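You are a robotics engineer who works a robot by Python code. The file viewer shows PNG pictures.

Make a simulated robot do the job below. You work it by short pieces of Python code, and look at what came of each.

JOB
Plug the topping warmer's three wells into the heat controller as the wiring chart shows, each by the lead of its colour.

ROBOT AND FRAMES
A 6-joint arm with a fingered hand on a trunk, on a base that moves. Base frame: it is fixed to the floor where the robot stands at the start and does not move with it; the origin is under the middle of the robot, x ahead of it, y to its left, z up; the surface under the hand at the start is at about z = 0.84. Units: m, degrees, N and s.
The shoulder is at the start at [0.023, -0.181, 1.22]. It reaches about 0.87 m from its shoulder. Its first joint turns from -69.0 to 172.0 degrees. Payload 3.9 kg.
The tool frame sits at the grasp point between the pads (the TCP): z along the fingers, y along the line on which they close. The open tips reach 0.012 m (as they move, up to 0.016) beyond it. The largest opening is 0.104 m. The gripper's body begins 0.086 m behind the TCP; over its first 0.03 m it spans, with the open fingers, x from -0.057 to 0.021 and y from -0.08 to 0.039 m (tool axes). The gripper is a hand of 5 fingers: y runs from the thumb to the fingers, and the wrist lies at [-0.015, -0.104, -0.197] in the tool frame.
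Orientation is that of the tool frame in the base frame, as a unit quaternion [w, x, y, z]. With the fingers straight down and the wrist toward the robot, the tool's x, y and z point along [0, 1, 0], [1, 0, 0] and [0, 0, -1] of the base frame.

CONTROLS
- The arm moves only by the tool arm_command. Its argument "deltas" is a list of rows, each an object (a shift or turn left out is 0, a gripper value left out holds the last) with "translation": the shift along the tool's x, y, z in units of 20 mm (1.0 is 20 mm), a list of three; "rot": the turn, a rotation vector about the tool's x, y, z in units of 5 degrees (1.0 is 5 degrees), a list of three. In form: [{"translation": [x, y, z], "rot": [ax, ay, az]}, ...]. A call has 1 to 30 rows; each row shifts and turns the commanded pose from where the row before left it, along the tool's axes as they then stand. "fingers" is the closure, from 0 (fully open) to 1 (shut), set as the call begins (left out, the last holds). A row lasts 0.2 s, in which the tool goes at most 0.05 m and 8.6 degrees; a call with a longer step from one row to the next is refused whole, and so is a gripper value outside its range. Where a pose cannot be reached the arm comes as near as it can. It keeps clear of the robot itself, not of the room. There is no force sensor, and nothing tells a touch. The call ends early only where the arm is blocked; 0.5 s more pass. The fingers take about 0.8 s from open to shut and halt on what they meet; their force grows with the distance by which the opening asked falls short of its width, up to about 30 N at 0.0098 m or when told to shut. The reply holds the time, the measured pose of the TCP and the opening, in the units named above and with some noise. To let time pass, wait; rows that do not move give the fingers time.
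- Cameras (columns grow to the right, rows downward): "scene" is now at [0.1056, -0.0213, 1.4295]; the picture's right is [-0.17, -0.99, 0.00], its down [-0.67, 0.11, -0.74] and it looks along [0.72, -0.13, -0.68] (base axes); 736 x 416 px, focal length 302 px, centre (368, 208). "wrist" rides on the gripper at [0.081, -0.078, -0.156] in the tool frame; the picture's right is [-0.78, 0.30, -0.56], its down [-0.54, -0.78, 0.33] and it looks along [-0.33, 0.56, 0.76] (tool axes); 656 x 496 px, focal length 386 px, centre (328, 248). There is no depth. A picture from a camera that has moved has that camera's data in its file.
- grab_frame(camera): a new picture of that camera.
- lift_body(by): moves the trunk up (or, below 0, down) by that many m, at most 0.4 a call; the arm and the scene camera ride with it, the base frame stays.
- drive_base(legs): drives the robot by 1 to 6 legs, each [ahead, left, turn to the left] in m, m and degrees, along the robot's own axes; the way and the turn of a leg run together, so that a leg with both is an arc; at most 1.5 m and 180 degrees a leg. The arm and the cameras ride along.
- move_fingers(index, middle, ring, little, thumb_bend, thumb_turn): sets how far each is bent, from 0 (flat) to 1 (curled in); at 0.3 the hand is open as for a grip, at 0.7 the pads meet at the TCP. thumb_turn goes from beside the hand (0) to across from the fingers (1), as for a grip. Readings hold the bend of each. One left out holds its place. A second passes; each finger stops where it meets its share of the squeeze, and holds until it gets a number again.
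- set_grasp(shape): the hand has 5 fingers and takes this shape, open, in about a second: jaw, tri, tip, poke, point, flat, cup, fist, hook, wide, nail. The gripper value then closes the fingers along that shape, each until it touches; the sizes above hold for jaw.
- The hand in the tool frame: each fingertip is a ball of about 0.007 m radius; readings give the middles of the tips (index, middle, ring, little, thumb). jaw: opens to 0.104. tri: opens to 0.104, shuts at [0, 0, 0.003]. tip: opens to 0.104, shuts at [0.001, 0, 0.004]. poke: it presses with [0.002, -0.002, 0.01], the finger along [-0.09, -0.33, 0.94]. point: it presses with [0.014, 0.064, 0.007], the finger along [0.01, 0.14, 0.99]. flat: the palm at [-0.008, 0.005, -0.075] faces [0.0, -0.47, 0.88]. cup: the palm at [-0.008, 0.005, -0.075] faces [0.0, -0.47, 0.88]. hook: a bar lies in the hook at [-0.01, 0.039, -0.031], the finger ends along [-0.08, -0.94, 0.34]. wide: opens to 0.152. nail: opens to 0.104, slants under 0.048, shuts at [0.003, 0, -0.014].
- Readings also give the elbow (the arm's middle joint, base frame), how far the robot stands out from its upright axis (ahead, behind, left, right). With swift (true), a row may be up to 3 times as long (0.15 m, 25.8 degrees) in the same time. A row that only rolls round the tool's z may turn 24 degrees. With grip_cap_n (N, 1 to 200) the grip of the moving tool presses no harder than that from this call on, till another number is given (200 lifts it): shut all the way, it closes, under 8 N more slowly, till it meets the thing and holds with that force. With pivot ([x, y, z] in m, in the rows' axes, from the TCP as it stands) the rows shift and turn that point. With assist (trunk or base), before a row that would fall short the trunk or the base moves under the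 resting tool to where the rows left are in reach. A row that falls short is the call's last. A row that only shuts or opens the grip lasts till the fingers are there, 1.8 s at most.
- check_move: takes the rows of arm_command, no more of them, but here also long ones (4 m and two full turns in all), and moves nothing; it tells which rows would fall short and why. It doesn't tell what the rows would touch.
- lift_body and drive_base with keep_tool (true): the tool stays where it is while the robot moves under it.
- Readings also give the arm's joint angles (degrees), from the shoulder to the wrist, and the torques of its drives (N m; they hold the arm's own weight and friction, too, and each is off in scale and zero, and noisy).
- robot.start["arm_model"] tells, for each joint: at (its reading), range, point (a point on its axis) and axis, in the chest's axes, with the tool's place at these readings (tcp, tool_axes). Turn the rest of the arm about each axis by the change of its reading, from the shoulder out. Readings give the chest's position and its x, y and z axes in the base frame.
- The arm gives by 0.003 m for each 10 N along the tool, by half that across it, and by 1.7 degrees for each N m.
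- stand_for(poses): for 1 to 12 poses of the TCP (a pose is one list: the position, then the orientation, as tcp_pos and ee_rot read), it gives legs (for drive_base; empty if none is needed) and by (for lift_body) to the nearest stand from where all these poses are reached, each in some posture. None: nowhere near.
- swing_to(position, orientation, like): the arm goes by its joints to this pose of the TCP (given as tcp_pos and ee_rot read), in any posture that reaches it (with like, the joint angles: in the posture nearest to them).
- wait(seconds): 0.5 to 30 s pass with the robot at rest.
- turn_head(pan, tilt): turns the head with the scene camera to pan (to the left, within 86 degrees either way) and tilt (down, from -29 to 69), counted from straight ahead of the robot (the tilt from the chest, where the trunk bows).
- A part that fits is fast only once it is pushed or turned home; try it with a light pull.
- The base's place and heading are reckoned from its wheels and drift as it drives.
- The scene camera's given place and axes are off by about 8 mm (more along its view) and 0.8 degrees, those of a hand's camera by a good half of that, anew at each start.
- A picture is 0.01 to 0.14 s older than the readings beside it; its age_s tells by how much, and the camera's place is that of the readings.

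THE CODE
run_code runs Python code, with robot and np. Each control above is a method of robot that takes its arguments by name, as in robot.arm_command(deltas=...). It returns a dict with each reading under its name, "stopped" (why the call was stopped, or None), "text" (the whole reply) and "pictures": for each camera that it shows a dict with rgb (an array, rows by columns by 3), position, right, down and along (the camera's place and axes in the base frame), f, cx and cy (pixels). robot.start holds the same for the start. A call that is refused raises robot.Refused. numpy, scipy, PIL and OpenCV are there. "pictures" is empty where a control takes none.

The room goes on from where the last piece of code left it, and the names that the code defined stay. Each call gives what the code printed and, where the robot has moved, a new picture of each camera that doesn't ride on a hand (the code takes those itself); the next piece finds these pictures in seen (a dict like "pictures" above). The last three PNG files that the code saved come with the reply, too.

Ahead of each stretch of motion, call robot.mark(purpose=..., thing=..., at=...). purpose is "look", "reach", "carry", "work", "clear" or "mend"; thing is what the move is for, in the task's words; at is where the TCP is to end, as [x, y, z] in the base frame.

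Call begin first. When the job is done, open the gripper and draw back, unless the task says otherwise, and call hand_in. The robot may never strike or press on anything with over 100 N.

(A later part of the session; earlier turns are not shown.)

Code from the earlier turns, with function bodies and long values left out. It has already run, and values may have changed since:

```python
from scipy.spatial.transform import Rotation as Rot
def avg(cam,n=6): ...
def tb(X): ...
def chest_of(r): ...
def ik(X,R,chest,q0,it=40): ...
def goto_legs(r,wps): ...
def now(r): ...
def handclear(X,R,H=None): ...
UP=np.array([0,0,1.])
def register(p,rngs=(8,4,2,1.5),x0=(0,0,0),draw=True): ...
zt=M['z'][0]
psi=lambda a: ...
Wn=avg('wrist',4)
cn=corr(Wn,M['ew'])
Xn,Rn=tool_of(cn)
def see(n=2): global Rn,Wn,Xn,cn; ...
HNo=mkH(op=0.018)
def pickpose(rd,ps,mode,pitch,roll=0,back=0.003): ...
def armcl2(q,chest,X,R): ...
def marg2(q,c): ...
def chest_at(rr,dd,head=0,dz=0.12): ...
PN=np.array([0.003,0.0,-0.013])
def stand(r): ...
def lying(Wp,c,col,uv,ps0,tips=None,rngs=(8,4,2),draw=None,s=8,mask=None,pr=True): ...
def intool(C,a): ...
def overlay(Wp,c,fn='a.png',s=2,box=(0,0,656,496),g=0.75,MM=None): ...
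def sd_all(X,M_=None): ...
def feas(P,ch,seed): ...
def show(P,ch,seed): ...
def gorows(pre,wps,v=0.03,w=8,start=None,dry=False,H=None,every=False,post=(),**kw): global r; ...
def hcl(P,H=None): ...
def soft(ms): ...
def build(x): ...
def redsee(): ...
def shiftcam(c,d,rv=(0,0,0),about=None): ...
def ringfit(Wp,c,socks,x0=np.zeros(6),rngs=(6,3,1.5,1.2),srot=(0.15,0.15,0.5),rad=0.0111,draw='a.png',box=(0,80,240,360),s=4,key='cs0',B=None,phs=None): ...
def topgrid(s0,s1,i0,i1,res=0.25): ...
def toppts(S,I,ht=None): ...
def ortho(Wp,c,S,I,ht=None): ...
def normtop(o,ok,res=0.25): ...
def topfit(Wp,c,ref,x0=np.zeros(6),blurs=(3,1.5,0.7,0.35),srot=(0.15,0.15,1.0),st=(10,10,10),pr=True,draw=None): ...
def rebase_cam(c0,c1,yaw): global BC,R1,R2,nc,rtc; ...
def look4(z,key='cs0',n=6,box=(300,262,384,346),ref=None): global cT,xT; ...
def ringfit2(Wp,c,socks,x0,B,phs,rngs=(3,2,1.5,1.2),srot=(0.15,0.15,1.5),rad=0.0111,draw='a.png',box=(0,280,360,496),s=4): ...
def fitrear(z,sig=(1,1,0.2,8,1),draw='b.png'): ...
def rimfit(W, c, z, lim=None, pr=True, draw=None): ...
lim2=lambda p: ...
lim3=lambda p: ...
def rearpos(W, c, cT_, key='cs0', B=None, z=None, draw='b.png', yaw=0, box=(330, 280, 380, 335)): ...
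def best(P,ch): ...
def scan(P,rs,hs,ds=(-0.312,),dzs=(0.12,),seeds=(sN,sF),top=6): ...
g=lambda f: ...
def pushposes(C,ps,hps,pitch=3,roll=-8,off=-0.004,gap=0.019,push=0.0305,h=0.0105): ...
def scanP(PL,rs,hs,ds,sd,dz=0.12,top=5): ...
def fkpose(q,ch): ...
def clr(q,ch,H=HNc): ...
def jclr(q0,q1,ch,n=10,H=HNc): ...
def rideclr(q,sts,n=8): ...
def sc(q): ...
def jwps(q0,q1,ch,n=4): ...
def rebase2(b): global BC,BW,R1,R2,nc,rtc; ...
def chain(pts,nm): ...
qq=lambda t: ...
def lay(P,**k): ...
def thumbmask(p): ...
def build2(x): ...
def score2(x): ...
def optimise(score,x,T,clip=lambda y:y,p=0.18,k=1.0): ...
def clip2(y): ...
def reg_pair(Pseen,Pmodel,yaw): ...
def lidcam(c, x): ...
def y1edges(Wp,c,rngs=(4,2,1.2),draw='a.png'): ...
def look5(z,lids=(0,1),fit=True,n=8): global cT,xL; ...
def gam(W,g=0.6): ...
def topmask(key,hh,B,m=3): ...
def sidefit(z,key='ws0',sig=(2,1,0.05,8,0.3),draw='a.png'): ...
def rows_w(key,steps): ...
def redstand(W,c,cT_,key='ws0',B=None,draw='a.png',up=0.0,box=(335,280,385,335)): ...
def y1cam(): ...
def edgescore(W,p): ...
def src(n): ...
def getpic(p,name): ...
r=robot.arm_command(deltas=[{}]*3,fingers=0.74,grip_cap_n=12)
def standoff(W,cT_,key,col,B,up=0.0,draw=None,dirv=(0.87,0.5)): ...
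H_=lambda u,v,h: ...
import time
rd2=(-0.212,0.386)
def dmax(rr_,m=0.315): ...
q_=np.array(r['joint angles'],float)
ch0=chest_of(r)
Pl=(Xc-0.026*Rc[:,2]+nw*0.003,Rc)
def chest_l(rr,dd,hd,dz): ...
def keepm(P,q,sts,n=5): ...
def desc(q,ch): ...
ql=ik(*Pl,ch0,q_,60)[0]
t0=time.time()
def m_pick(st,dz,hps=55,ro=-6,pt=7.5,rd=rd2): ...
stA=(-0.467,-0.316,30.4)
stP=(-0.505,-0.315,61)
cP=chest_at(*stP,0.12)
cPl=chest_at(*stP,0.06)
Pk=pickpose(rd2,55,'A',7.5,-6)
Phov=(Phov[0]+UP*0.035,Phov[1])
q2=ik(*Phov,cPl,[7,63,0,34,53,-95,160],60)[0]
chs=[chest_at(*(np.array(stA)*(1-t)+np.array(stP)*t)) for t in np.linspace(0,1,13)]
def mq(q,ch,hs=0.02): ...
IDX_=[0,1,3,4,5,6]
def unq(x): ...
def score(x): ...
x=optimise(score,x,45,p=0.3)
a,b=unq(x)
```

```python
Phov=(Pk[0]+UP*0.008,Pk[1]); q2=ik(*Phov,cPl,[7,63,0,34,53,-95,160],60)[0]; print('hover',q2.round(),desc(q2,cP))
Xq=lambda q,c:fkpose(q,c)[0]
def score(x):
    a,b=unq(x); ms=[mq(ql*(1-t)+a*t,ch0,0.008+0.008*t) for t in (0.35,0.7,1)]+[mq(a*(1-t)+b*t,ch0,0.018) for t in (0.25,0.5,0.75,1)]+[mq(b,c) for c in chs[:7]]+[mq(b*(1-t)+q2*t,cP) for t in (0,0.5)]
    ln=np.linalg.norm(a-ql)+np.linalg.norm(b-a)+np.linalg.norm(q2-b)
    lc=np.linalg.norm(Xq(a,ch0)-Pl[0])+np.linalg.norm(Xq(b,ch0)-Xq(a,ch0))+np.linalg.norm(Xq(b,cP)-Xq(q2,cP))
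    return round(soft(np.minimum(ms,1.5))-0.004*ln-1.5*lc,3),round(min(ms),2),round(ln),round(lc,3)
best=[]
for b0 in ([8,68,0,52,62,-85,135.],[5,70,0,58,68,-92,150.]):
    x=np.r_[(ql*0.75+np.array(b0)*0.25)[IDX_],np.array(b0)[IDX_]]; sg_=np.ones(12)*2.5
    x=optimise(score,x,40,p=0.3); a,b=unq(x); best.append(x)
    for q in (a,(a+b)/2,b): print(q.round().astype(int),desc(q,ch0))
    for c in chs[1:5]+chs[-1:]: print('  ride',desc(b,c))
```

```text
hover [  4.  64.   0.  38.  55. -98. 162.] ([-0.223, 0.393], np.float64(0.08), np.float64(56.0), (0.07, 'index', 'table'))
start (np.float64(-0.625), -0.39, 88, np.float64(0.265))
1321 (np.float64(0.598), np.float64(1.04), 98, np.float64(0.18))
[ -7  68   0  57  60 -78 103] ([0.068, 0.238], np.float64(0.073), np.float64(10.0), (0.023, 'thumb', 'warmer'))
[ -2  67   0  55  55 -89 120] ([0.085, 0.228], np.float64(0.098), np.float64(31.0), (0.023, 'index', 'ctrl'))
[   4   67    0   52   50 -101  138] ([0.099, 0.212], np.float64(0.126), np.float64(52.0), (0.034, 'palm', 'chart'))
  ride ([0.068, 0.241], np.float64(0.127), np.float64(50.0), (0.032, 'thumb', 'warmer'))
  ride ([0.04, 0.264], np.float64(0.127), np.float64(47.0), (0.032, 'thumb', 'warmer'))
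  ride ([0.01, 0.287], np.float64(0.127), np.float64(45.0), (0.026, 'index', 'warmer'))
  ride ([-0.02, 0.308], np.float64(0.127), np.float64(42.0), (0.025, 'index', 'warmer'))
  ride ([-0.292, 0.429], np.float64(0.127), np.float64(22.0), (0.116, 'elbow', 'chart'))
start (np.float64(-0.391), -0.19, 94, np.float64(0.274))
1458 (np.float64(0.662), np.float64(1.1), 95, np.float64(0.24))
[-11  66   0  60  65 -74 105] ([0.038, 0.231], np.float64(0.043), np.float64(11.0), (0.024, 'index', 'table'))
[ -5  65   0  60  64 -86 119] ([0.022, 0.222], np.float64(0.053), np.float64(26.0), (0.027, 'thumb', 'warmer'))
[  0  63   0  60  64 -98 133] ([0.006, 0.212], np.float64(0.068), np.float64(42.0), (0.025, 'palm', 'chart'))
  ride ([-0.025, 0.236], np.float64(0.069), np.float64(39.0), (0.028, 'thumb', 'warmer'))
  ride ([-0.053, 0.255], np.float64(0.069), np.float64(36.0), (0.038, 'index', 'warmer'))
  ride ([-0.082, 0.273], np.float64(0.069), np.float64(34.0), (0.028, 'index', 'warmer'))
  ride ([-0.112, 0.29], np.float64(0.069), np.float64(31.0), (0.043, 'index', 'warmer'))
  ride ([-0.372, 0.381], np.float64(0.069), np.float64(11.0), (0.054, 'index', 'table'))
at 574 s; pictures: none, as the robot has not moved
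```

```python
a,b=unq(best[0]); b=b.copy()
WA=[Pl]+jwps(ql,a,ch0,1)+jwps(a,b,ch0,2)
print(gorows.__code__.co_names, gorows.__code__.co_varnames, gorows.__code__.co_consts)
out=gorows([],WA,v=0.022,w=7,dry=True,H=HNo,every=True)
print(out if out is None else type(out))
print(list(sd_all(np.zeros((1,3))).keys()))
```

```text
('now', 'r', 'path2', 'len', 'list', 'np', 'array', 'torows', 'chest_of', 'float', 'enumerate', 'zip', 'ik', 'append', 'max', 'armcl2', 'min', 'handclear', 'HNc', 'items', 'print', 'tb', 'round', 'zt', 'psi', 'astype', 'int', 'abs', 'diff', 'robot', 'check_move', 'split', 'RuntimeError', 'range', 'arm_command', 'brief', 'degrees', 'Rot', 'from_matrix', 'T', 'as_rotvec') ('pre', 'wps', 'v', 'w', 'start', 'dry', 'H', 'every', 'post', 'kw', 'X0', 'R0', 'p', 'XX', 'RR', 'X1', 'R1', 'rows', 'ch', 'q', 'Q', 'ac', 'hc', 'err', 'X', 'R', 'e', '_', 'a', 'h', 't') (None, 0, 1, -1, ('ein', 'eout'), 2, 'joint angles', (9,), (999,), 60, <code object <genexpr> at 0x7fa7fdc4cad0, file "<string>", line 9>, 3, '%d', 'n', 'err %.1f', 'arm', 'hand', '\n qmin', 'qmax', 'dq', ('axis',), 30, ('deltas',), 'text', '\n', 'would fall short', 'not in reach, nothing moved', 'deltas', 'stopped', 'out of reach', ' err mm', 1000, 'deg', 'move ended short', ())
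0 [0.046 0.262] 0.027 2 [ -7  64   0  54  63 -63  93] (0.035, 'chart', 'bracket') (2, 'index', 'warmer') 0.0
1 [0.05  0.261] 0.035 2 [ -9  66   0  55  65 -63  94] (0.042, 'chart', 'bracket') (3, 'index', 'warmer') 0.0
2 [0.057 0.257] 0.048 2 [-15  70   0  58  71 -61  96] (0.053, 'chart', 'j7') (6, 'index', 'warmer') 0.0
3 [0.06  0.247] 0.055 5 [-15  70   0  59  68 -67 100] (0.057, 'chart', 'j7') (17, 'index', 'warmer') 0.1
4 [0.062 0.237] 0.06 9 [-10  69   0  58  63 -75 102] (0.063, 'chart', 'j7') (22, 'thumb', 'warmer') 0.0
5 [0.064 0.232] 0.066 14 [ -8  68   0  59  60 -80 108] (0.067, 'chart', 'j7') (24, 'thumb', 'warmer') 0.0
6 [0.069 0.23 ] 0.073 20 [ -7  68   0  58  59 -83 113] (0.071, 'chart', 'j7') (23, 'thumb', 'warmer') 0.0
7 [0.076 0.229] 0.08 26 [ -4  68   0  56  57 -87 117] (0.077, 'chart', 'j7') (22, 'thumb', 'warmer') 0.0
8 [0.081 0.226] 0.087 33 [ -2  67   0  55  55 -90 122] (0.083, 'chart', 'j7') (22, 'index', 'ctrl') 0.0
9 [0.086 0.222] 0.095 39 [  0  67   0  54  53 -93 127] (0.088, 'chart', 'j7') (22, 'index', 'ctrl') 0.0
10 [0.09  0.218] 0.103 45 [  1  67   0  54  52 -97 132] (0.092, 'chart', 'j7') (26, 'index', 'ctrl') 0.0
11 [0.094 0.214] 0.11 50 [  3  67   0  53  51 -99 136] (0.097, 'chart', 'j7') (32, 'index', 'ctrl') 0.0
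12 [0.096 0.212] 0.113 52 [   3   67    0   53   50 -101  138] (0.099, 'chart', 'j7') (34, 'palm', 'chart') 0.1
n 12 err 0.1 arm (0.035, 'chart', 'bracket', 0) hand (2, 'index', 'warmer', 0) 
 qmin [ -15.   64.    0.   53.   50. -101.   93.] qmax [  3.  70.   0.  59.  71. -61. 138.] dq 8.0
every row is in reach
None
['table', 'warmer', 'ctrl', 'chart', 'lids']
at 574 s; pictures: scene
```

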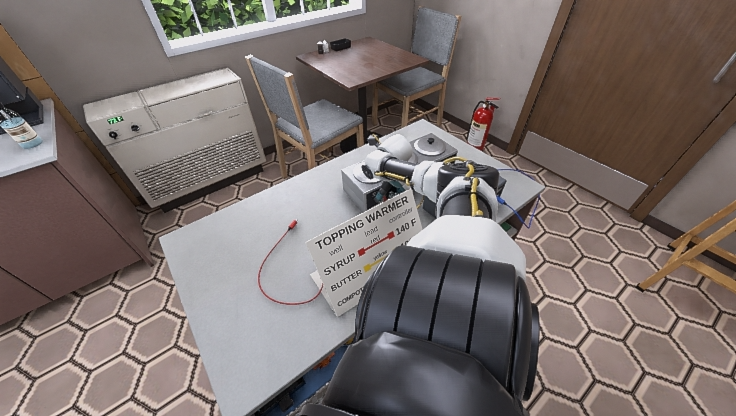

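```python
robot.mark(purpose='clear',thing='red plug in the SYRUP well',at=list(map(float,WA[-1][0])))
gorows([],WA,v=0.022,w=7,H=HNo)
see(6); print(r['joint angles'],stand(r))
overlay(Wn,cn,'a.png')
qr=np.array(r['joint angles'],float); qm=ik(*now(r),chest_of(r),qr,60)[0]
for c in chs[:7]: print('  ride',desc(qm,c))
```

```text
n 12 err 0.1 arm (0.035, 'chart', 'bracket', 0) hand (2, 'index', 'warmer', 0) 
 qmin [ -15.   64.    0.   53.   50. -101.   93.] qmax [  3.  70.   0.  59.  71. -61. 138.] dq 8.0
{'stopped': None, 'time_s': 577.9, 'tcp_pos': [0.7606, -0.1346, 0.9553], 'ee_rot': [-0.042, 0.562, 0.823, -0.064], 'opening': 0.0273, 'bend': [0.71, 0.93, 0.95, 0.96, 0.5, 1.0], 'joint angles': [-4.8, 71.1, 0.0, 58.6, 59.1, -98.8, 143.2], 'joint torques': [3.92, 19.83, 0.31, 0.71, -1.14, -0.37, 0.03], 'chest position': [1.1354, -0.8058, 1.3419]}
!! ["joints allow a turn about the tool's z of: [10.0, -10.0]"]
 err mm [ 3.1 -2.7  0. ] deg [-0.1   0.28  0.13]
[-4.8, 71.1, 0.0, 58.6, 59.1, -98.8, 143.2] (np.float64(-0.467), np.float64(-0.315), np.float64(30.5))
  ride ([0.094, 0.212], np.float64(0.127), np.float64(52.0), (0.029, 'palm', 'chart'))
  ride ([0.066, 0.237], np.float64(0.127), np.float64(50.0), (0.034, 'thumb', 'warmer'))
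  ride ([0.038, 0.26], np.float64(0.127), np.float64(47.0), (0.032, 'thumb', 'warmer'))
  ride ([0.009, 0.283], np.float64(0.127), np.float64(45.0), (0.027, 'index', 'warmer'))
  ride ([-0.021, 0.304], np.float64(0.127), np.float64(42.0), (0.025, 'index', 'warmer'))
  ride ([-0.053, 0.323], np.float64(0.127), np.float64(39.0), (0.031, 'index', 'warmer'))
  ride ([-0.085, 0.342], np.float64(0.127), np.float64(37.0), (0.047, 'index', 'warmer'))
at 578 s; pictures: scene, a.png
```

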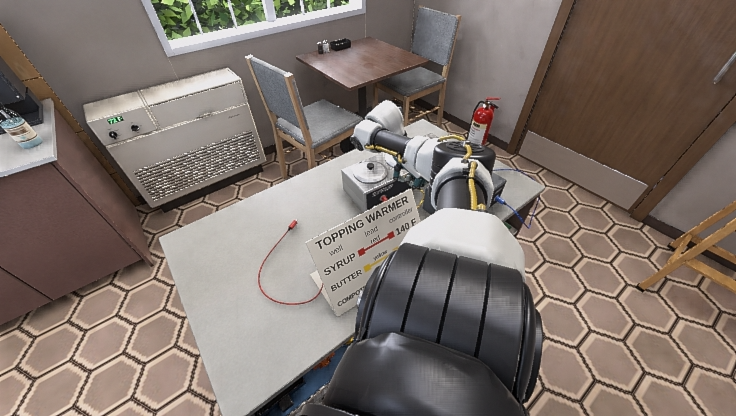

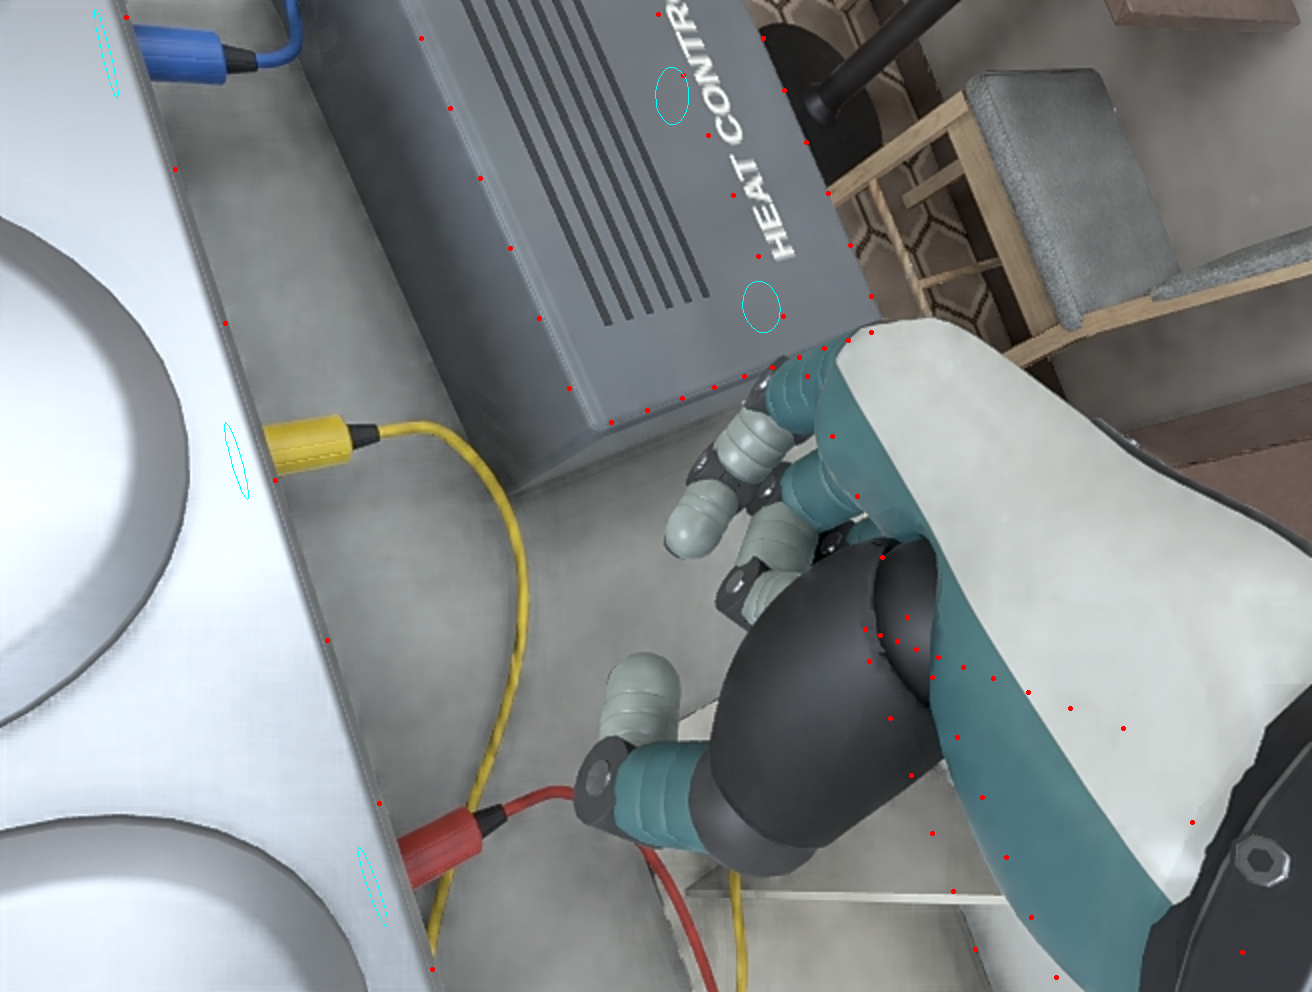

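```python
VG=(Wn,cn)
def model_err(r):
    ch=chest_of(r); Xm,Rm=fkpose(np.array(r['joint angles'],float),ch); X,R=now(r)
    return ch[1].T@(Xm-X),Rot.from_matrix(R.T@Rm).as_rotvec()
dXc,dRv=model_err(r); print(dXc*1000,np.degrees(dRv))
def tomodel(P,ch): return P[0]+ch[1]@dXc,P[1]@Rot.from_rotvec(dRv).as_matrix()
print(show(tomodel(now(r),chest_of(r)),chest_of(r),qr), chest_of(r)[0]-chest_at(*stand(r))[0])
def m_pick(st,dz,hps=55,ro=-6,pt=7.5,rd=rd2):
    c=chest_l(*st,dz) if dz>=0.06 else chest_at(*st,dz)
    P=pickpose(rd,hps,'A',pt,ro); P=(P[0]-UP*0.003,P[1]); return feas(tomodel(P,c),c,[7,63,0,34,53,-95,160])
for dz in (0.075,0.06,0.045):
    L=[]
    for rr_ in np.arange(-0.58,-0.44,0.01):
        for hd in range(52,72,2):
            f=m_pick((rr_,-0.315,hd),dz)
            if f: L.append((g(f),round(rr_,2),hd,f[1].tolist(),f[2][:2]))
    L.sort(key=lambda k:-k[0]); print('dz',dz); [print('   ',l) for l in L[:6]]
```

```text
[1.0214 2.5935 4.7471] [-0.0533  0.1904  0.0726]
([-5, 71, 0, 59, 59, -99, 143], 0.098) [0.0047 0.0023 0.0005]
dz 0.075
    (0.97, np.float64(-0.51), 66, [-3, 65, 0, 32, 62, -91, 160], (0.07, 'chart'))
    (0.92, np.float64(-0.48), 60, [17, 58, 0, 31, 41, -98, 160], (0.039, 'chart'))
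    (0.86, np.float64(-0.49), 62, [10, 61, 0, 33, 49, -96, 161], (0.047, 'chart'))
    (0.86, np.float64(-0.46), 58, [24, 54, 0, 31, 34, -100, 160], (0.03, 'chart'))
    (0.84, np.float64(-0.5), 64, [2, 63, 0, 33, 56, -94, 161], (0.058, 'chart'))
    (0.78, np.float64(-0.51), 68, [-12, 67, 0, 34, 71, -89, 162], (0.08, 'chart'))
dz 0.06
    (1.09, np.float64(-0.52), 62, [3, 64, 0, 34, 56, -95, 159], (0.053, 'chart'))
    (1.08, np.float64(-0.51), 60, [10, 62, 0, 34, 48, -97, 159], (0.042, 'chart'))
    (1.08, np.float64(-0.48), 56, [24, 55, 0, 33, 34, -102, 159], (0.023, 'chart'))
    (1.05, np.float64(-0.5), 58, [18, 59, 0, 33, 41, -99, 159], (0.034, 'chart'))
    (1.03, np.float64(-0.53), 66, [-11, 68, 0, 34, 70, -90, 160], (0.077, 'chart'))
    (0.97, np.float64(-0.53), 64, [-2, 66, 0, 32, 61, -92, 158], (0.066, 'chart'))
dz 0.045
    (1.17, np.float64(-0.51), 56, [19, 59, 0, 35, 39, -102, 158], (0.024, 'chart'))
    (1.13, np.float64(-0.52), 58, [12, 62, 0, 36, 47, -100, 159], (0.032, 'chart'))
    (1.11, np.float64(-0.54), 62, [-3, 68, 0, 36, 62, -94, 159], (0.057, 'chart'))
    (1.08, np.float64(-0.55), 64, [-8, 69, 0, 33, 68, -91, 157], (0.072, 'chart'))
    (1.06, np.float64(-0.53), 60, [4, 65, 0, 36, 55, -97, 159], (0.043, 'chart'))
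    (1.04, np.float64(-0.53), 58, [14, 62, 0, 32, 45, -98, 156], (0.04, 'chart'))
at 578 s; pictures: none, as the robot has not moved
```

```python
L_,c_=goto_legs(r,[(-0.514,-0.317,60.3)]); print(L_)
Xe,_=fkpose(qm,chest_at(-0.514,-0.317,61))
robot.mark(purpose='reach',thing='free plug of the red lead',at=list(map(float,Xe)))
r=robot.drive_base(legs=L_)
print(r['stopped'],r['time_s'],stand(r),r['joint angles']); print(r['text'][:300])
Ps=avg('scene',6); b_=register(Ps)
see(6); overlay(Wn,cn,'a.png')
```

```text
[[0.032402926834455885, 0.03432932957733734, 29.839946329364807]]
None 579.9 (np.float64(-0.51), np.float64(-0.32), np.float64(61.1)) [-4.8, 71.1, 0.0, 58.6, 59.1, -98.8, 143.2]
time_s: 579.9
tcp_pos: [0.4489, -0.4485, 0.9546]
ee_rot: [-0.023, 0.327, 0.942, -0.073]
opening: 0.0273
shape: nail
bend: [0.71, 0.93, 0.95, 0.96, 0.5, 1.0]
fingertips: [[0.0017, 0.0209, -0.0132], [-0.0078, -0.0038, -0.0469], [-0.0247, -0.0066, -0.0547], [-0.0352, -0.0086, -0.0621], [0.0028, -0.0224
offset [-0.63  8.66 -0.74 -0.34  0.14 -0.04] inliers 166/231 med 0.31
at 580 s; pictures: scene, s.png, a.png
```

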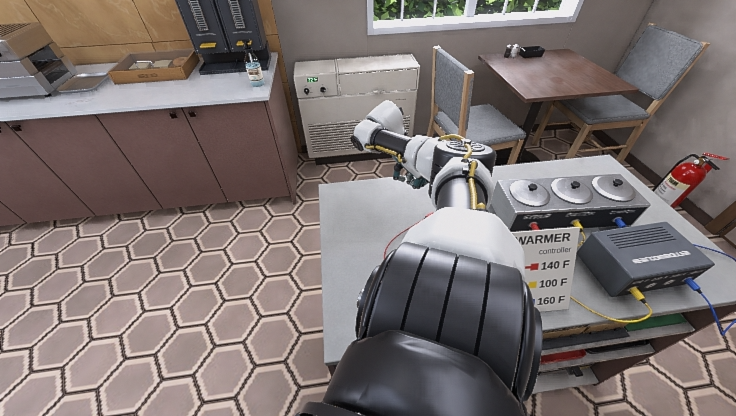

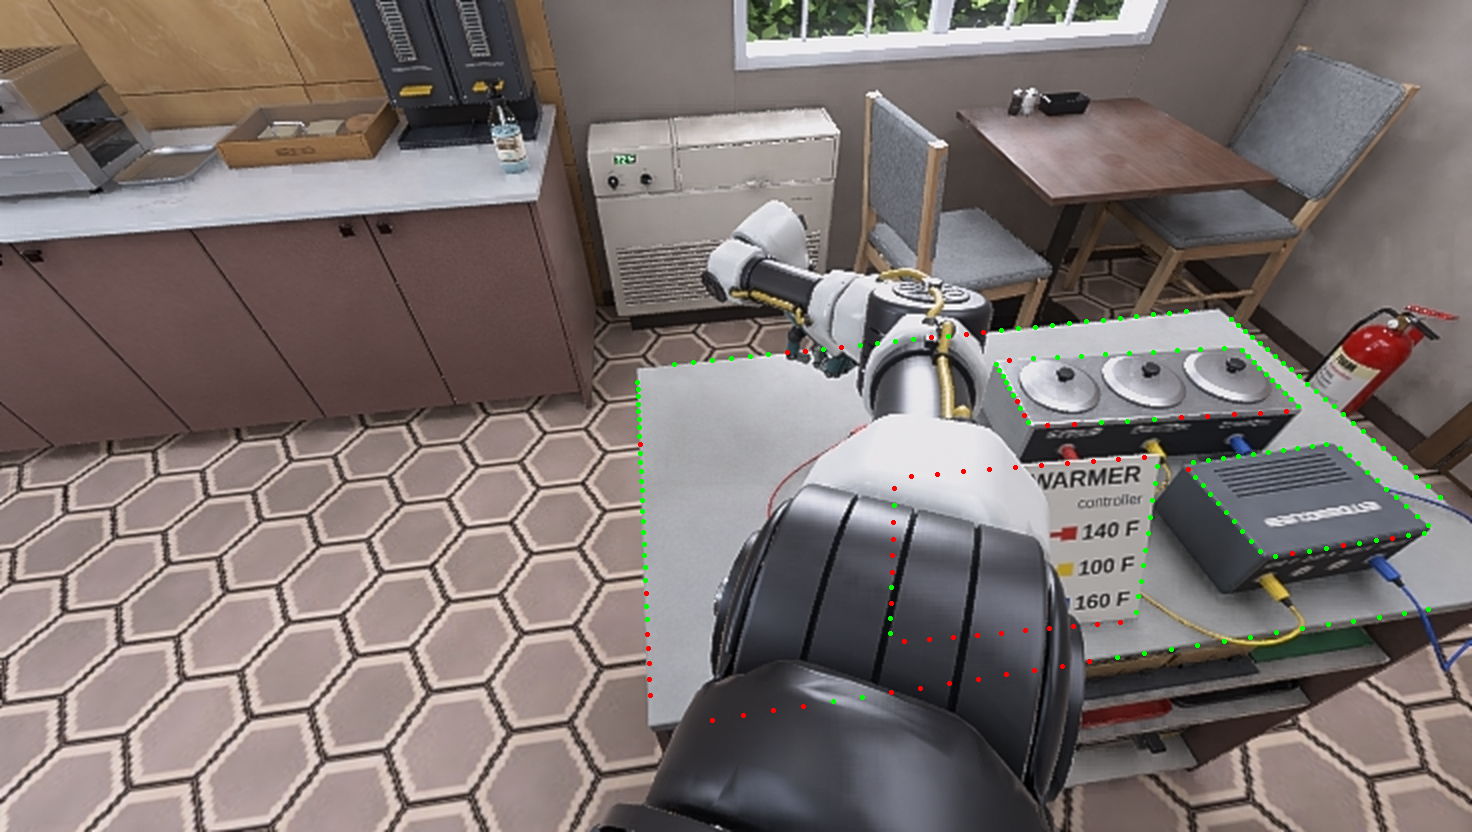

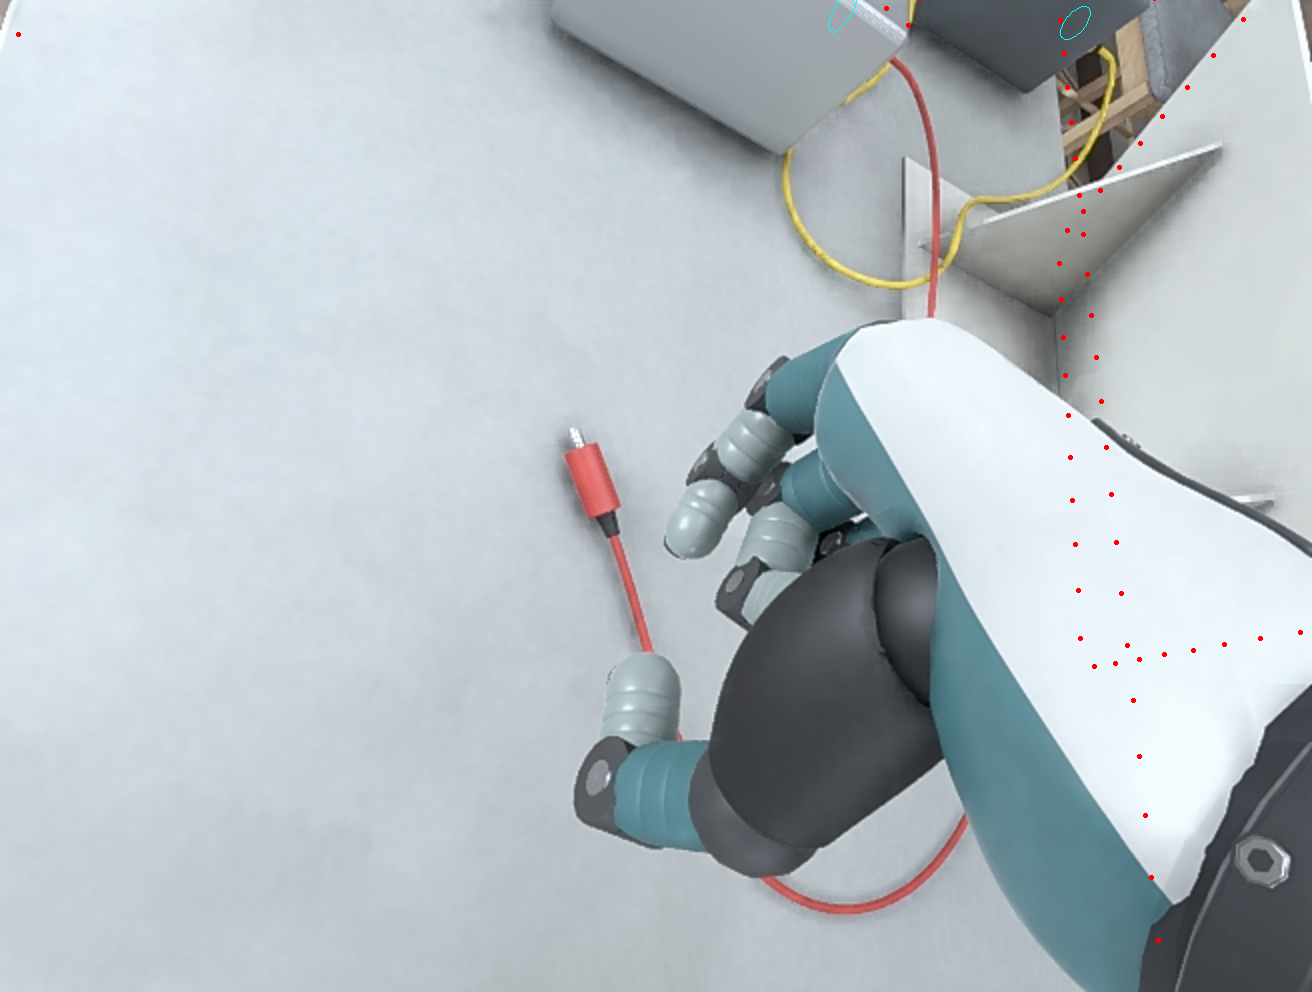

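```python
rebase2(b_-np.array([-0.00337,0.00983,0.03]))
see(8); overlay(Wn,cn,'b.png')
R2=lying(Wn,cn,'red',(296,240),60,draw='a.png',s=10); print(stand(r))
rd2=tuple(tb(R2[0])); ps2=psi(R2[1]); print(rd2,ps2)
chN=chest_of(r); print(chN[0]-chest_at(*stand(r))[0]); dXc,dRv=model_err(r); print(dXc*1000)
for dz in (0.075,0.06,0.045,0.03):
    c=(chN[0]+UP*(dz-0.12),chN[1]) ; c2=chest_l(*stand(r),dz) if dz>=0.06 else chest_at(*stand(r),dz)
    print(dz,np.round((c2[0]-c[0])*1000,1))
    for hps in (ps2,ps2-3,ps2-6):
        P=pickpose(rd2,hps,'A',7.5,-6); P=(P[0]-UP*0.003,P[1]); print('    ',round(hps),show(tomodel(P,c),c,[7,63,0,34,53,-95,160]),show(tomodel(P,c2),c2,[7,63,0,34,53,-95,160]))
```

```text
red tb [-0.2214  0.3874] psi 62.7 n 51 rms 0.18
(np.float64(-0.516), np.float64(-0.314), np.float64(60.3))
(np.float64(-0.2214056572438479), np.float64(0.38744667614766115)) 62.721389175292884
[0.0017 0.0014 0.    ]
[-1.3287  4.3938  4.7805]
0.075 [-6.  -9.1 -0.2]
     63 x9 x11
     60 x10 x8
     57 x11 x3
0.06 [ -7.4 -11.6  -0.3]
     63 x20 x5
     60 x4 ([23, 60, 0, 21, 39, -96, 157], 0.066)
     57 ([13, 60, 0, 30, 44, -98, 160], 0.045) ([8, 62, 0, 35, 51, -98, 162], 0.045)
0.045 [ -7.4 -11.6  -0.3]
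     63 ([24, 60, 0, 20, 37, -99, 159], 0.056) ([17, 62, 0, 28, 46, -100, 162], 0.046)
     60 ([11, 62, 0, 33, 48, -101, 163], 0.034) ([7, 64, 0, 37, 55, -100, 165], 0.037)
     57 ([4, 64, 0, 40, 53, -101, 165], 0.031) ([0, 66, 0, 43, 60, -99, 166], 0.04)
0.03 [ -7.4 -11.6  -0.3]
     63 ([10, 64, 0, 35, 51, -103, 167], 0.025) ([5, 67, 0, 39, 59, -102, 168], 0.03)
     60 ([3, 66, 0, 42, 57, -103, 168], 0.025) ([-2, 69, 0, 44, 64, -100, 169], 0.035)
     57 ([-3, 68, 0, 46, 61, -101, 169], 0.031) ([-7, 71, 0, 48, 68, -98, 170], 0.045)
at 580 s; pictures: b.png, a.png
```

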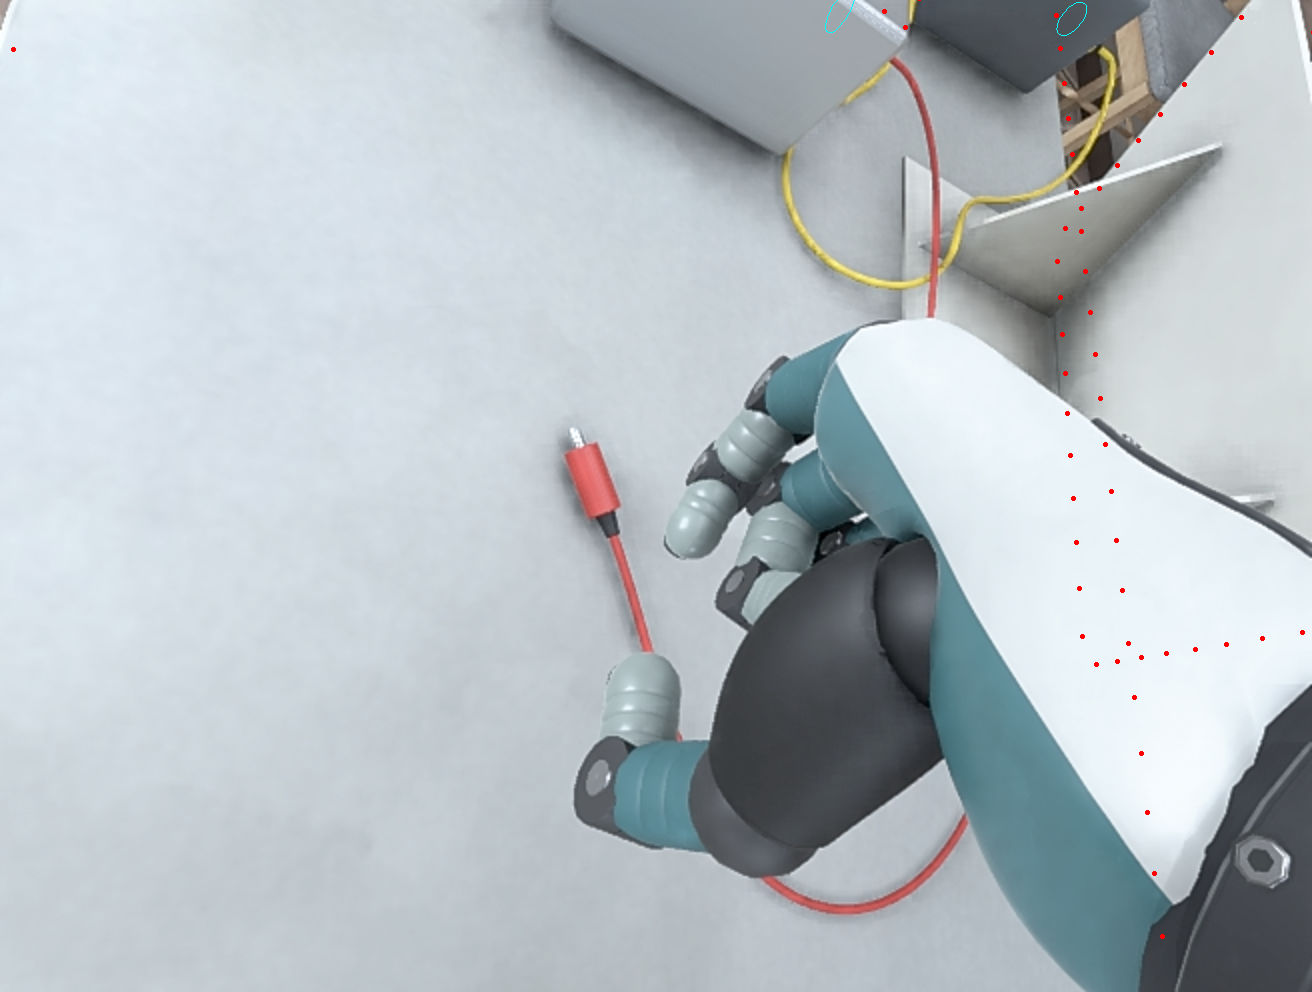

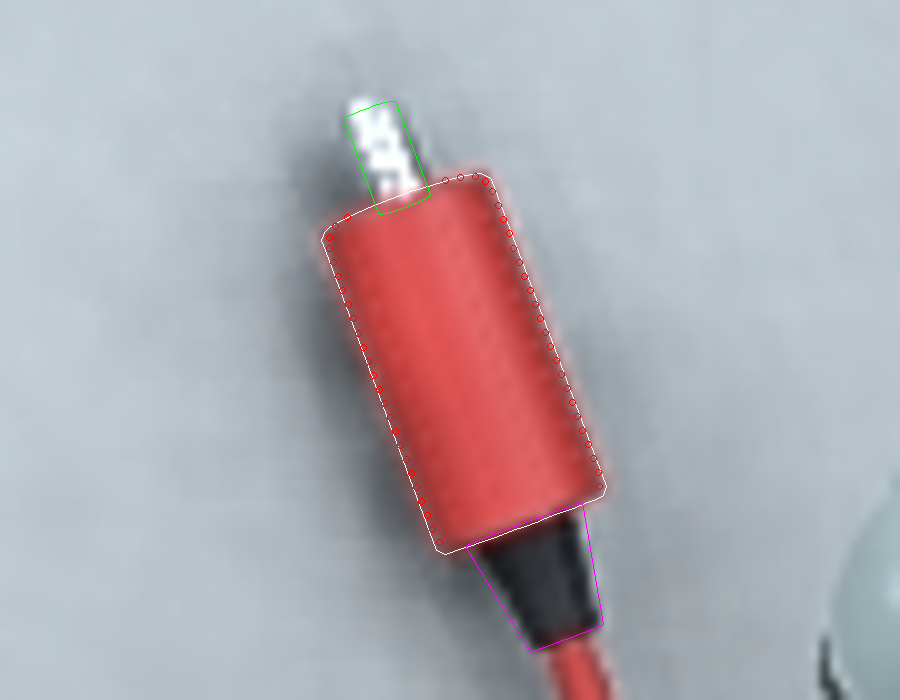

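```python
def hov(dd,hh,hps):
    P=pickpose((rd2[0],rd2[1]+dd),hps,'A',7.5,-6); return P[0]+UP*hh,P[1]
qr=np.array(r['joint angles'],float)
for dd in (0,0.005,0.01):
    for hh in (0.085,0.09):
        P=hov(dd,hh,59.5); c=(chN[0]-UP*0.07,chN[1]); c2=chest_at(*stand(r),0.05); Pd=(P[0]-UP*0.07,P[1])
        print(dd,hh,show(tomodel(P,chN),chN,[7,63,0,34,53,-95,160]),show(tomodel(Pd,c2),c2,[7,63,0,34,53,-95,160]))
Ph=hov(0.008,0.088,59.5)
q2=ik(*Ph,chN,[7,63,0,34,53,-95,160],60)[0]; qm=ik(*now(r),chN,qr,60)[0]
WB=jwps(qm,q2,chN,3)
gorows([],WB,v=0.025,w=7,dry=True,H=HNo,every=True)
```

```text
0 0.085 ([3, 65, 0, 41, 56, -102, 168], 0.11) ([-1, 68, 0, 44, 63, -100, 169], 0.053)
0 0.09 ([1, 67, 0, 43, 59, -103, 169], 0.116) ([-4, 70, 0, 46, 66, -100, 170], 0.059)
0.005 0.085 ([12, 63, 0, 34, 48, -102, 163], 0.107) ([7, 66, 0, 38, 55, -101, 165], 0.046)
0.005 0.09 ([9, 64, 0, 37, 51, -103, 165], 0.109) ([4, 67, 0, 40, 58, -102, 166], 0.05)
0.01 0.085 x2 ([20, 63, 0, 26, 43, -100, 158], 0.056)
0.01 0.09 ([23, 61, 0, 23, 37, -101, 157], 0.118) ([14, 64, 0, 32, 48, -102, 161], 0.05)
0 [-0.291  0.421] 0.112 22 [   2   68    0   54   52 -100  139] (0.119, 'chart', 'elbow') (115, 'index', 'table') 0.0
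1 [-0.285  0.424] 0.112 24 [   3   67    0   51   51 -100  140] (0.117, 'chart', 'elbow') (115, 'index', 'table') 0.0
2 [-0.272  0.428] 0.112 29 [   7   66    0   47   48 -100  141] (0.115, 'chart', 'elbow') (115, 'index', 'table') 0.1
3 [-0.259  0.432] 0.111 35 [ 12  65   0  41  44 -99 142] (0.114, 'chart', 'elbow') (114, 'index', 'table') 0.0
4 [-0.248  0.432] 0.108 40 [ 23  62   0  29  34 -97 141] (0.121, 'chart', 'elbow') (111, 'index', 'table') 0.0
5 [-0.237  0.423] 0.101 46 [ 30  61   0  19  28 -95 142] (0.134, 'chart', 'elbow') (104, 'index', 'table') 0.1
6 [-0.233  0.409] 0.092 52 [ 28  60   0  20  30 -97 148] (0.128, 'chart', 'elbow') (96, 'index', 'table') 0.8
7 [-0.234  0.394] 0.084 56 [ 29  60   0  18  30 -98 151] (0.128, 'chart', 'elbow') (88, 'index', 'table') 0.0
8 [-0.235  0.384] 0.079 58 [ 36  58   0   9  24 -96 150] (0.146, 'chart', 'elbow') (84, 'index', 'table') 0.0
n 8 err 0.8 arm (0.114, 'chart', 'elbow', 3) hand (84, 'index', 'table', 8) 
 qmin [   2.   58.    0.    9.   24. -100.  139.] qmax [ 36.  68.   0.  54.  52. -95. 151.] dq 12.0
every row is in reach
at 580 s; pictures: scene
```

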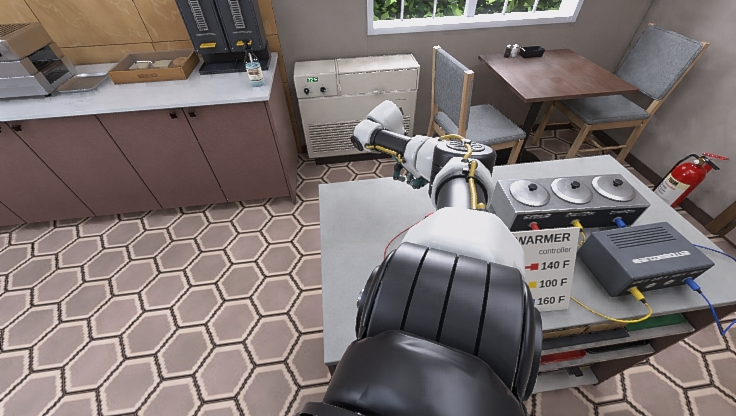

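```python
if 'ik_raw' not in globals():
    ik_raw=ik; fkpose_raw=fkpose
def ik(X,R,ch,q,n=60,*a,**k): return ik_raw(X+ch[1]@dXc,R@Rot.from_rotvec(dRv).as_matrix(),ch,q,n,*a,**k)
def fkpose(q,ch):
    X,R=fkpose_raw(q,ch); return X-ch[1]@dXc,R@Rot.from_rotvec(-dRv).as_matrix()
def calib():
    global dXc,dRv
    ch=chest_of(r); Xm,Rm=fkpose_raw(np.array(r['joint angles'],float),ch); X,R=now(r)
    dXc,dRv=ch[1].T@(Xm-X),Rot.from_matrix(R.T@Rm).as_rotvec(); print('model offset',(dXc*1000).round(1))
tomodel=lambda P,ch:P
calib()
Ph=hov(0.005,0.088,59.5)
q2=ik(*Ph,chN,[7,63,0,34,53,-95,160],60)[0]; qm=ik(*now(r),chN,qr,60)[0]
WB=jwps(qm,q2,chN,3)
gorows([],WB,v=0.025,w=7,dry=True,H=HNo,every=True)
```

```text
model offset [-1.3  4.4  4.8]
0 [-0.291  0.421] 0.112 22 [ -5  71   0  59  59 -99 143] (0.136, 'chart', 'elbow') (115, 'index', 'table') 0.1
1 [-0.286  0.422] 0.111 25 [ -3  70   0  57  58 -99 144] (0.133, 'chart', 'elbow') (114, 'index', 'table') 0.0
2 [-0.277  0.422] 0.109 29 [  -2   70    0   54   57 -100  147] (0.128, 'chart', 'elbow') (112, 'index', 'table') 0.0
3 [-0.265  0.42 ] 0.105 35 [   0   69    0   51   56 -100  150] (0.124, 'chart', 'elbow') (108, 'index', 'table') 0.0
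4 [-0.254  0.417] 0.101 41 [   3   67    0   47   54 -101  153] (0.118, 'chart', 'elbow') (104, 'index', 'table') 0.1
5 [-0.244  0.411] 0.095 47 [   5   66    0   43   53 -101  156] (0.115, 'chart', 'elbow') (98, 'index', 'table') 0.0
6 [-0.235  0.403] 0.089 53 [   8   65    0   39   50 -102  159] (0.11, 'chart', 'elbow') (93, 'index', 'table') 0.0
7 [-0.229  0.396] 0.084 57 [  10   64    0   36   49 -103  162] (0.108, 'chart', 'elbow') (88, 'index', 'table') 0.0
8 [-0.226  0.392] 0.081 60 [  10   64    0   35   49 -103  164] (0.108, 'chart', 'elbow') (85, 'index', 'table') 0.0
n 8 err 0.1 arm (0.108, 'chart', 'elbow', 7) hand (85, 'index', 'table', 8) 
 qmin [  -5.   64.    0.   35.   49. -103.  143.] qmax [ 10.  71.   0.  59.  59. -99. 164.] dq 4.0
every row is in reach
at 580 s; pictures: scene
```

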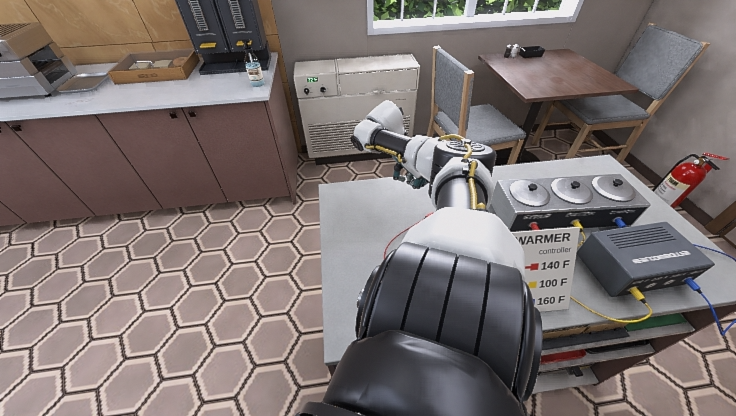

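```python
Pk=pickpose(rd2,59.5,'A',7.5,-6)
robot.mark(purpose='reach',thing='free plug of the red lead',at=list(map(float,Pk[0])))
gorows([],WB,v=0.025,w=7,H=HNo)
calib(); see(8); chN=chest_of(r)
R2=lay(R2,tips=r['fingertips'],draw='a.png',s=10); rd2=tuple(tb(R2[0])); ps2=psi(R2[1])
print('Xn',tb(Xn),Xn[2]-zt,'intool',intool(*R2))
overlay(Wn,cn,'b.png')
for dz in (0.06,0.05,0.04):
    c2=chest_at(*stand(r),dz); c=(chN[0]+UP*(dz-0.12),chN[1])
    for hps in (ps2-1,ps2-3,ps2-5):
        P=pickpose(rd2,hps,'A',7.5,-6); P=(P[0]-UP*0.003,P[1]); print(dz,'    ',round(hps),show(P,c,[7,63,0,34,53,-95,160]),show(P,c2,[7,63,0,34,53,-95,160]))
    print('  hand after crouch',show((now(r)[0]+UP*(dz-0.12),now(r)[1]),c2,r['joint angles']))
```

```text
n 8 err 0.1 arm (0.108, 'chart', 'elbow', 7) hand (85, 'index', 'table', 8) 
 qmin [  -5.   64.    0.   35.   49. -103.  143.] qmax [ 10.  71.   0.  59.  59. -99. 164.] dq 4.0
{'stopped': None, 'time_s': 582.1, 'tcp_pos': [0.4935, -0.3929, 0.9243], 'ee_rot': [-0.085, 0.609, 0.789, -0.001], 'opening': 0.0273, 'bend': [0.71, 0.93, 0.95, 0.96, 0.5, 1.0], 'joint angles': [13.9, 62.8, 0.0, 32.0, 45.7, -102.1, 161.7], 'joint torques': [4.58, 18.86, 0.21, 1.54, -1.26, -0.46, 0.03], 'chest position': [1.1137, -0.8379, 1.3419]}
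!! ["joints allow a turn about the tool's z of: [0.0, -30.0]"]
 err mm [-1.5  0.1  1.2] deg [0.16 0.07 0.15]
model offset [-0.1  2.6  3.8]
red tb [-0.221   0.3853] psi 62.5 n 62 rms 0.14
plug in tool [-10.8  14.   72.3] yaw 3.1 pit 7.4 TCP z 0.9238
Xn [-0.2235  0.3913] 0.08154182611679694 intool None
0.06      62 x15 x6
0.06      60 x2 ([20, 60, 0, 23, 41, -96, 158], 0.06)
0.06      58 ([14, 60, 0, 29, 43, -98, 160], 0.047) ([10, 62, 0, 33, 50, -98, 161], 0.046)
  hand after crouch ([10, 65, 0, 35, 52, -101, 163], 0.056)
0.05      62 ([23, 59, 0, 20, 37, -98, 159], 0.058) ([16, 62, 0, 28, 46, -99, 161], 0.048)
0.05      60 ([13, 61, 0, 31, 46, -100, 162], 0.039) ([9, 63, 0, 35, 52, -99, 164], 0.04)
0.05      58 ([7, 62, 0, 37, 50, -100, 164], 0.034) ([4, 65, 0, 39, 56, -99, 165], 0.039)
  hand after crouch ([10, 65, 0, 35, 52, -101, 163], 0.047)
0.04      62 ([11, 62, 0, 33, 49, -102, 165], 0.032) ([8, 65, 0, 36, 55, -101, 166], 0.035)
0.04      60 ([6, 64, 0, 38, 53, -101, 166], 0.029) ([3, 66, 0, 40, 59, -100, 167], 0.035)
0.04      58 ([2, 65, 0, 42, 56, -101, 166], 0.03) ([-1, 67, 0, 44, 62, -99, 167], 0.039)
  hand after crouch ([10, 65, 0, 35, 52, -101, 163], 0.039)
at 582 s; pictures: scene, a.png, b.png
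```

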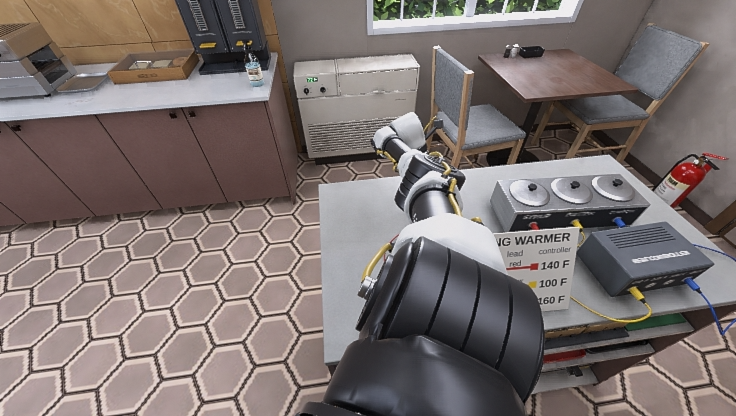

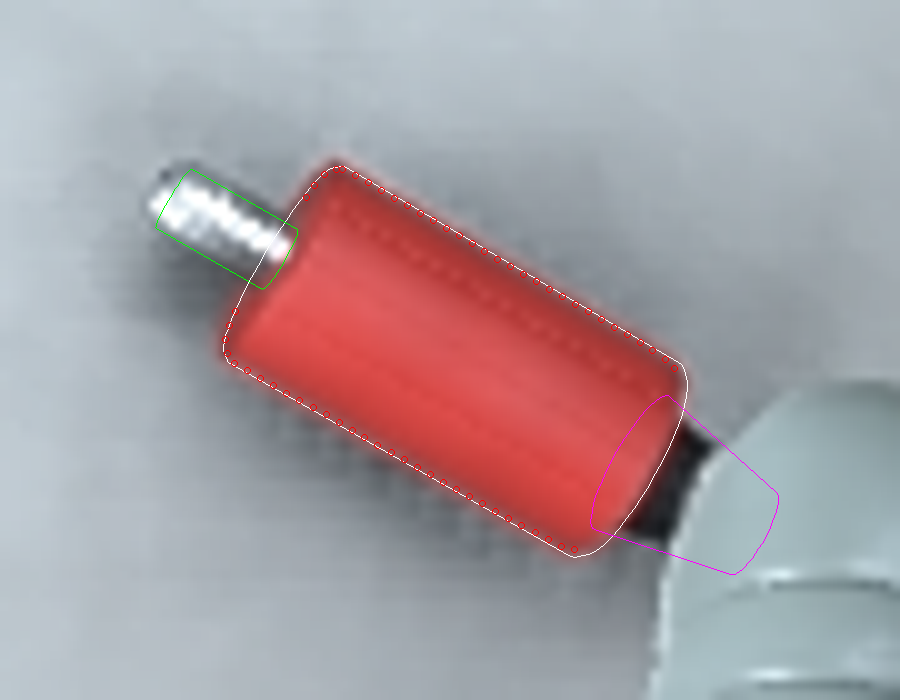

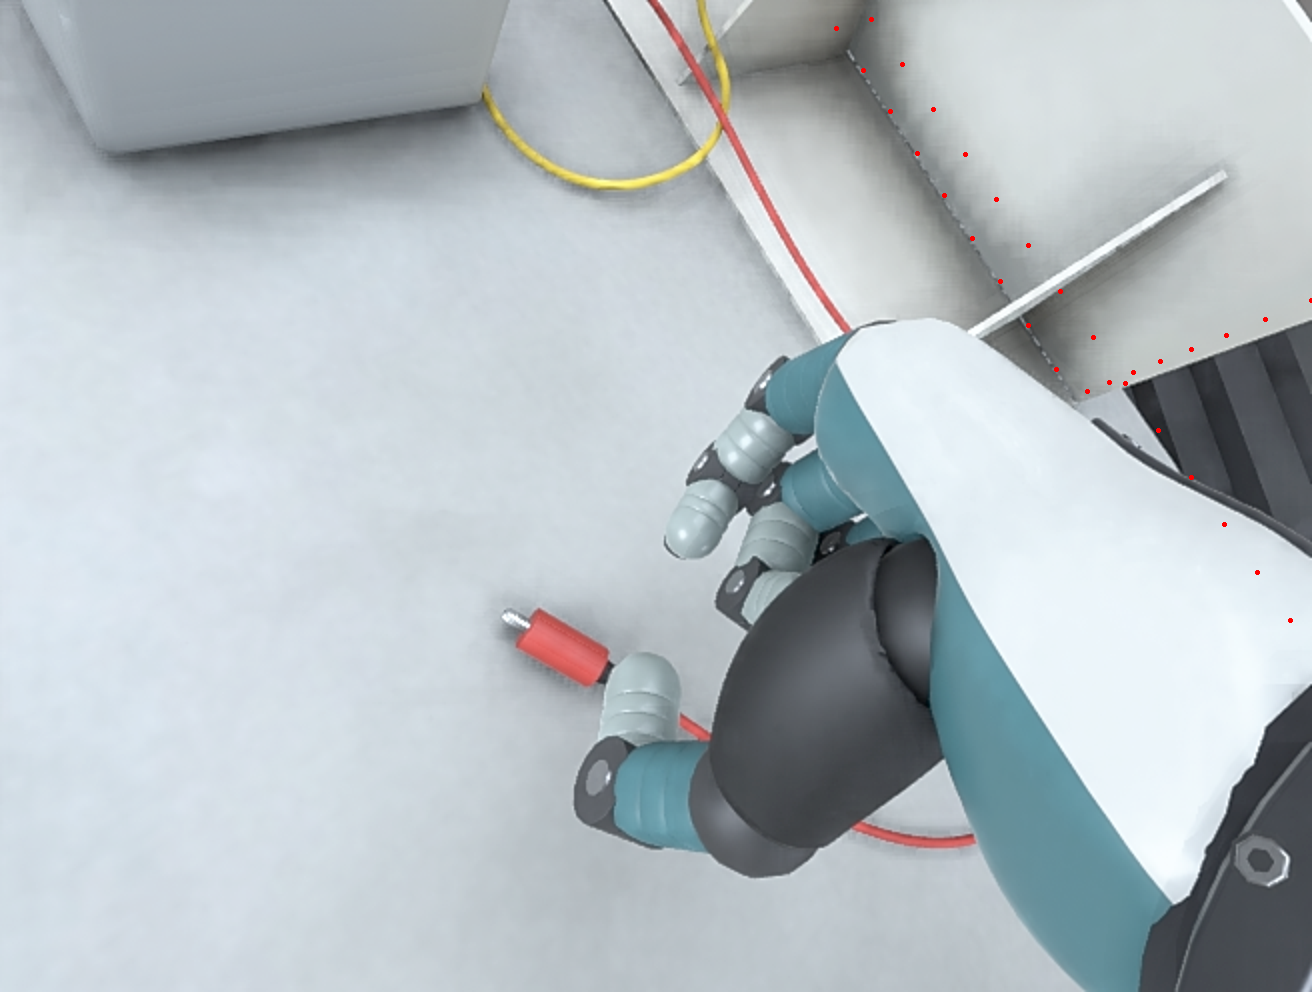

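```python
r=robot.lift_body(by=-0.068)
print(r['stopped'],r['time_s'],r['joint angles'],r['chest position'],r['trunk travel left (down, up)'],stand(r))
calib(); see(8); chN=chest_of(r)
R2=lay(R2,tips=r['fingertips'],draw='a.png',s=8); rd2=tuple(tb(R2[0])); ps2=psi(R2[1])
print('Xn',tb(Xn),Xn[2]-zt,Xn[2],'psi',psi(Rn[:,0]))
for hps in (ps2-1,ps2-3,ps2-5):
    P=pickpose(rd2,hps,'A',7.5,-6); P=(P[0]-UP*0.003,P[1]); print(round(hps),show(P,chN,r['joint angles']),P[0],(P[0]-Xn)*1000)
```

```text
None 583.5 [8.3, 64.7, 0.0, 37.0, 52.1, -102.2, 164.4] [1.1115, -0.8419, 1.2762] [-0.377, 0.08] (np.float64(-0.516), np.float64(-0.314), np.float64(60.3))
model offset [-1.4  3.2  6.4]
red tb [-0.2206  0.3868] psi 62.9 n 84 rms 0.33
Xn [-0.2228  0.3913] 0.01299408540931346 0.8552267242206212 psi 60.226991089890774
62 x4 [ 0.5006 -0.3939  0.8321] [  4.3789  -3.455  -23.0835]
60 ([17, 61, 0, 27, 43, -99, 160], 0.049) [ 0.5007 -0.3939  0.8321] [  4.5307  -3.4733 -23.0835]
58 ([10, 62, 0, 34, 49, -99, 162], 0.04) [ 0.5009 -0.3939  0.8321] [  4.6831  -3.4863 -23.0835]
at 584 s; pictures: scene, a.png
```

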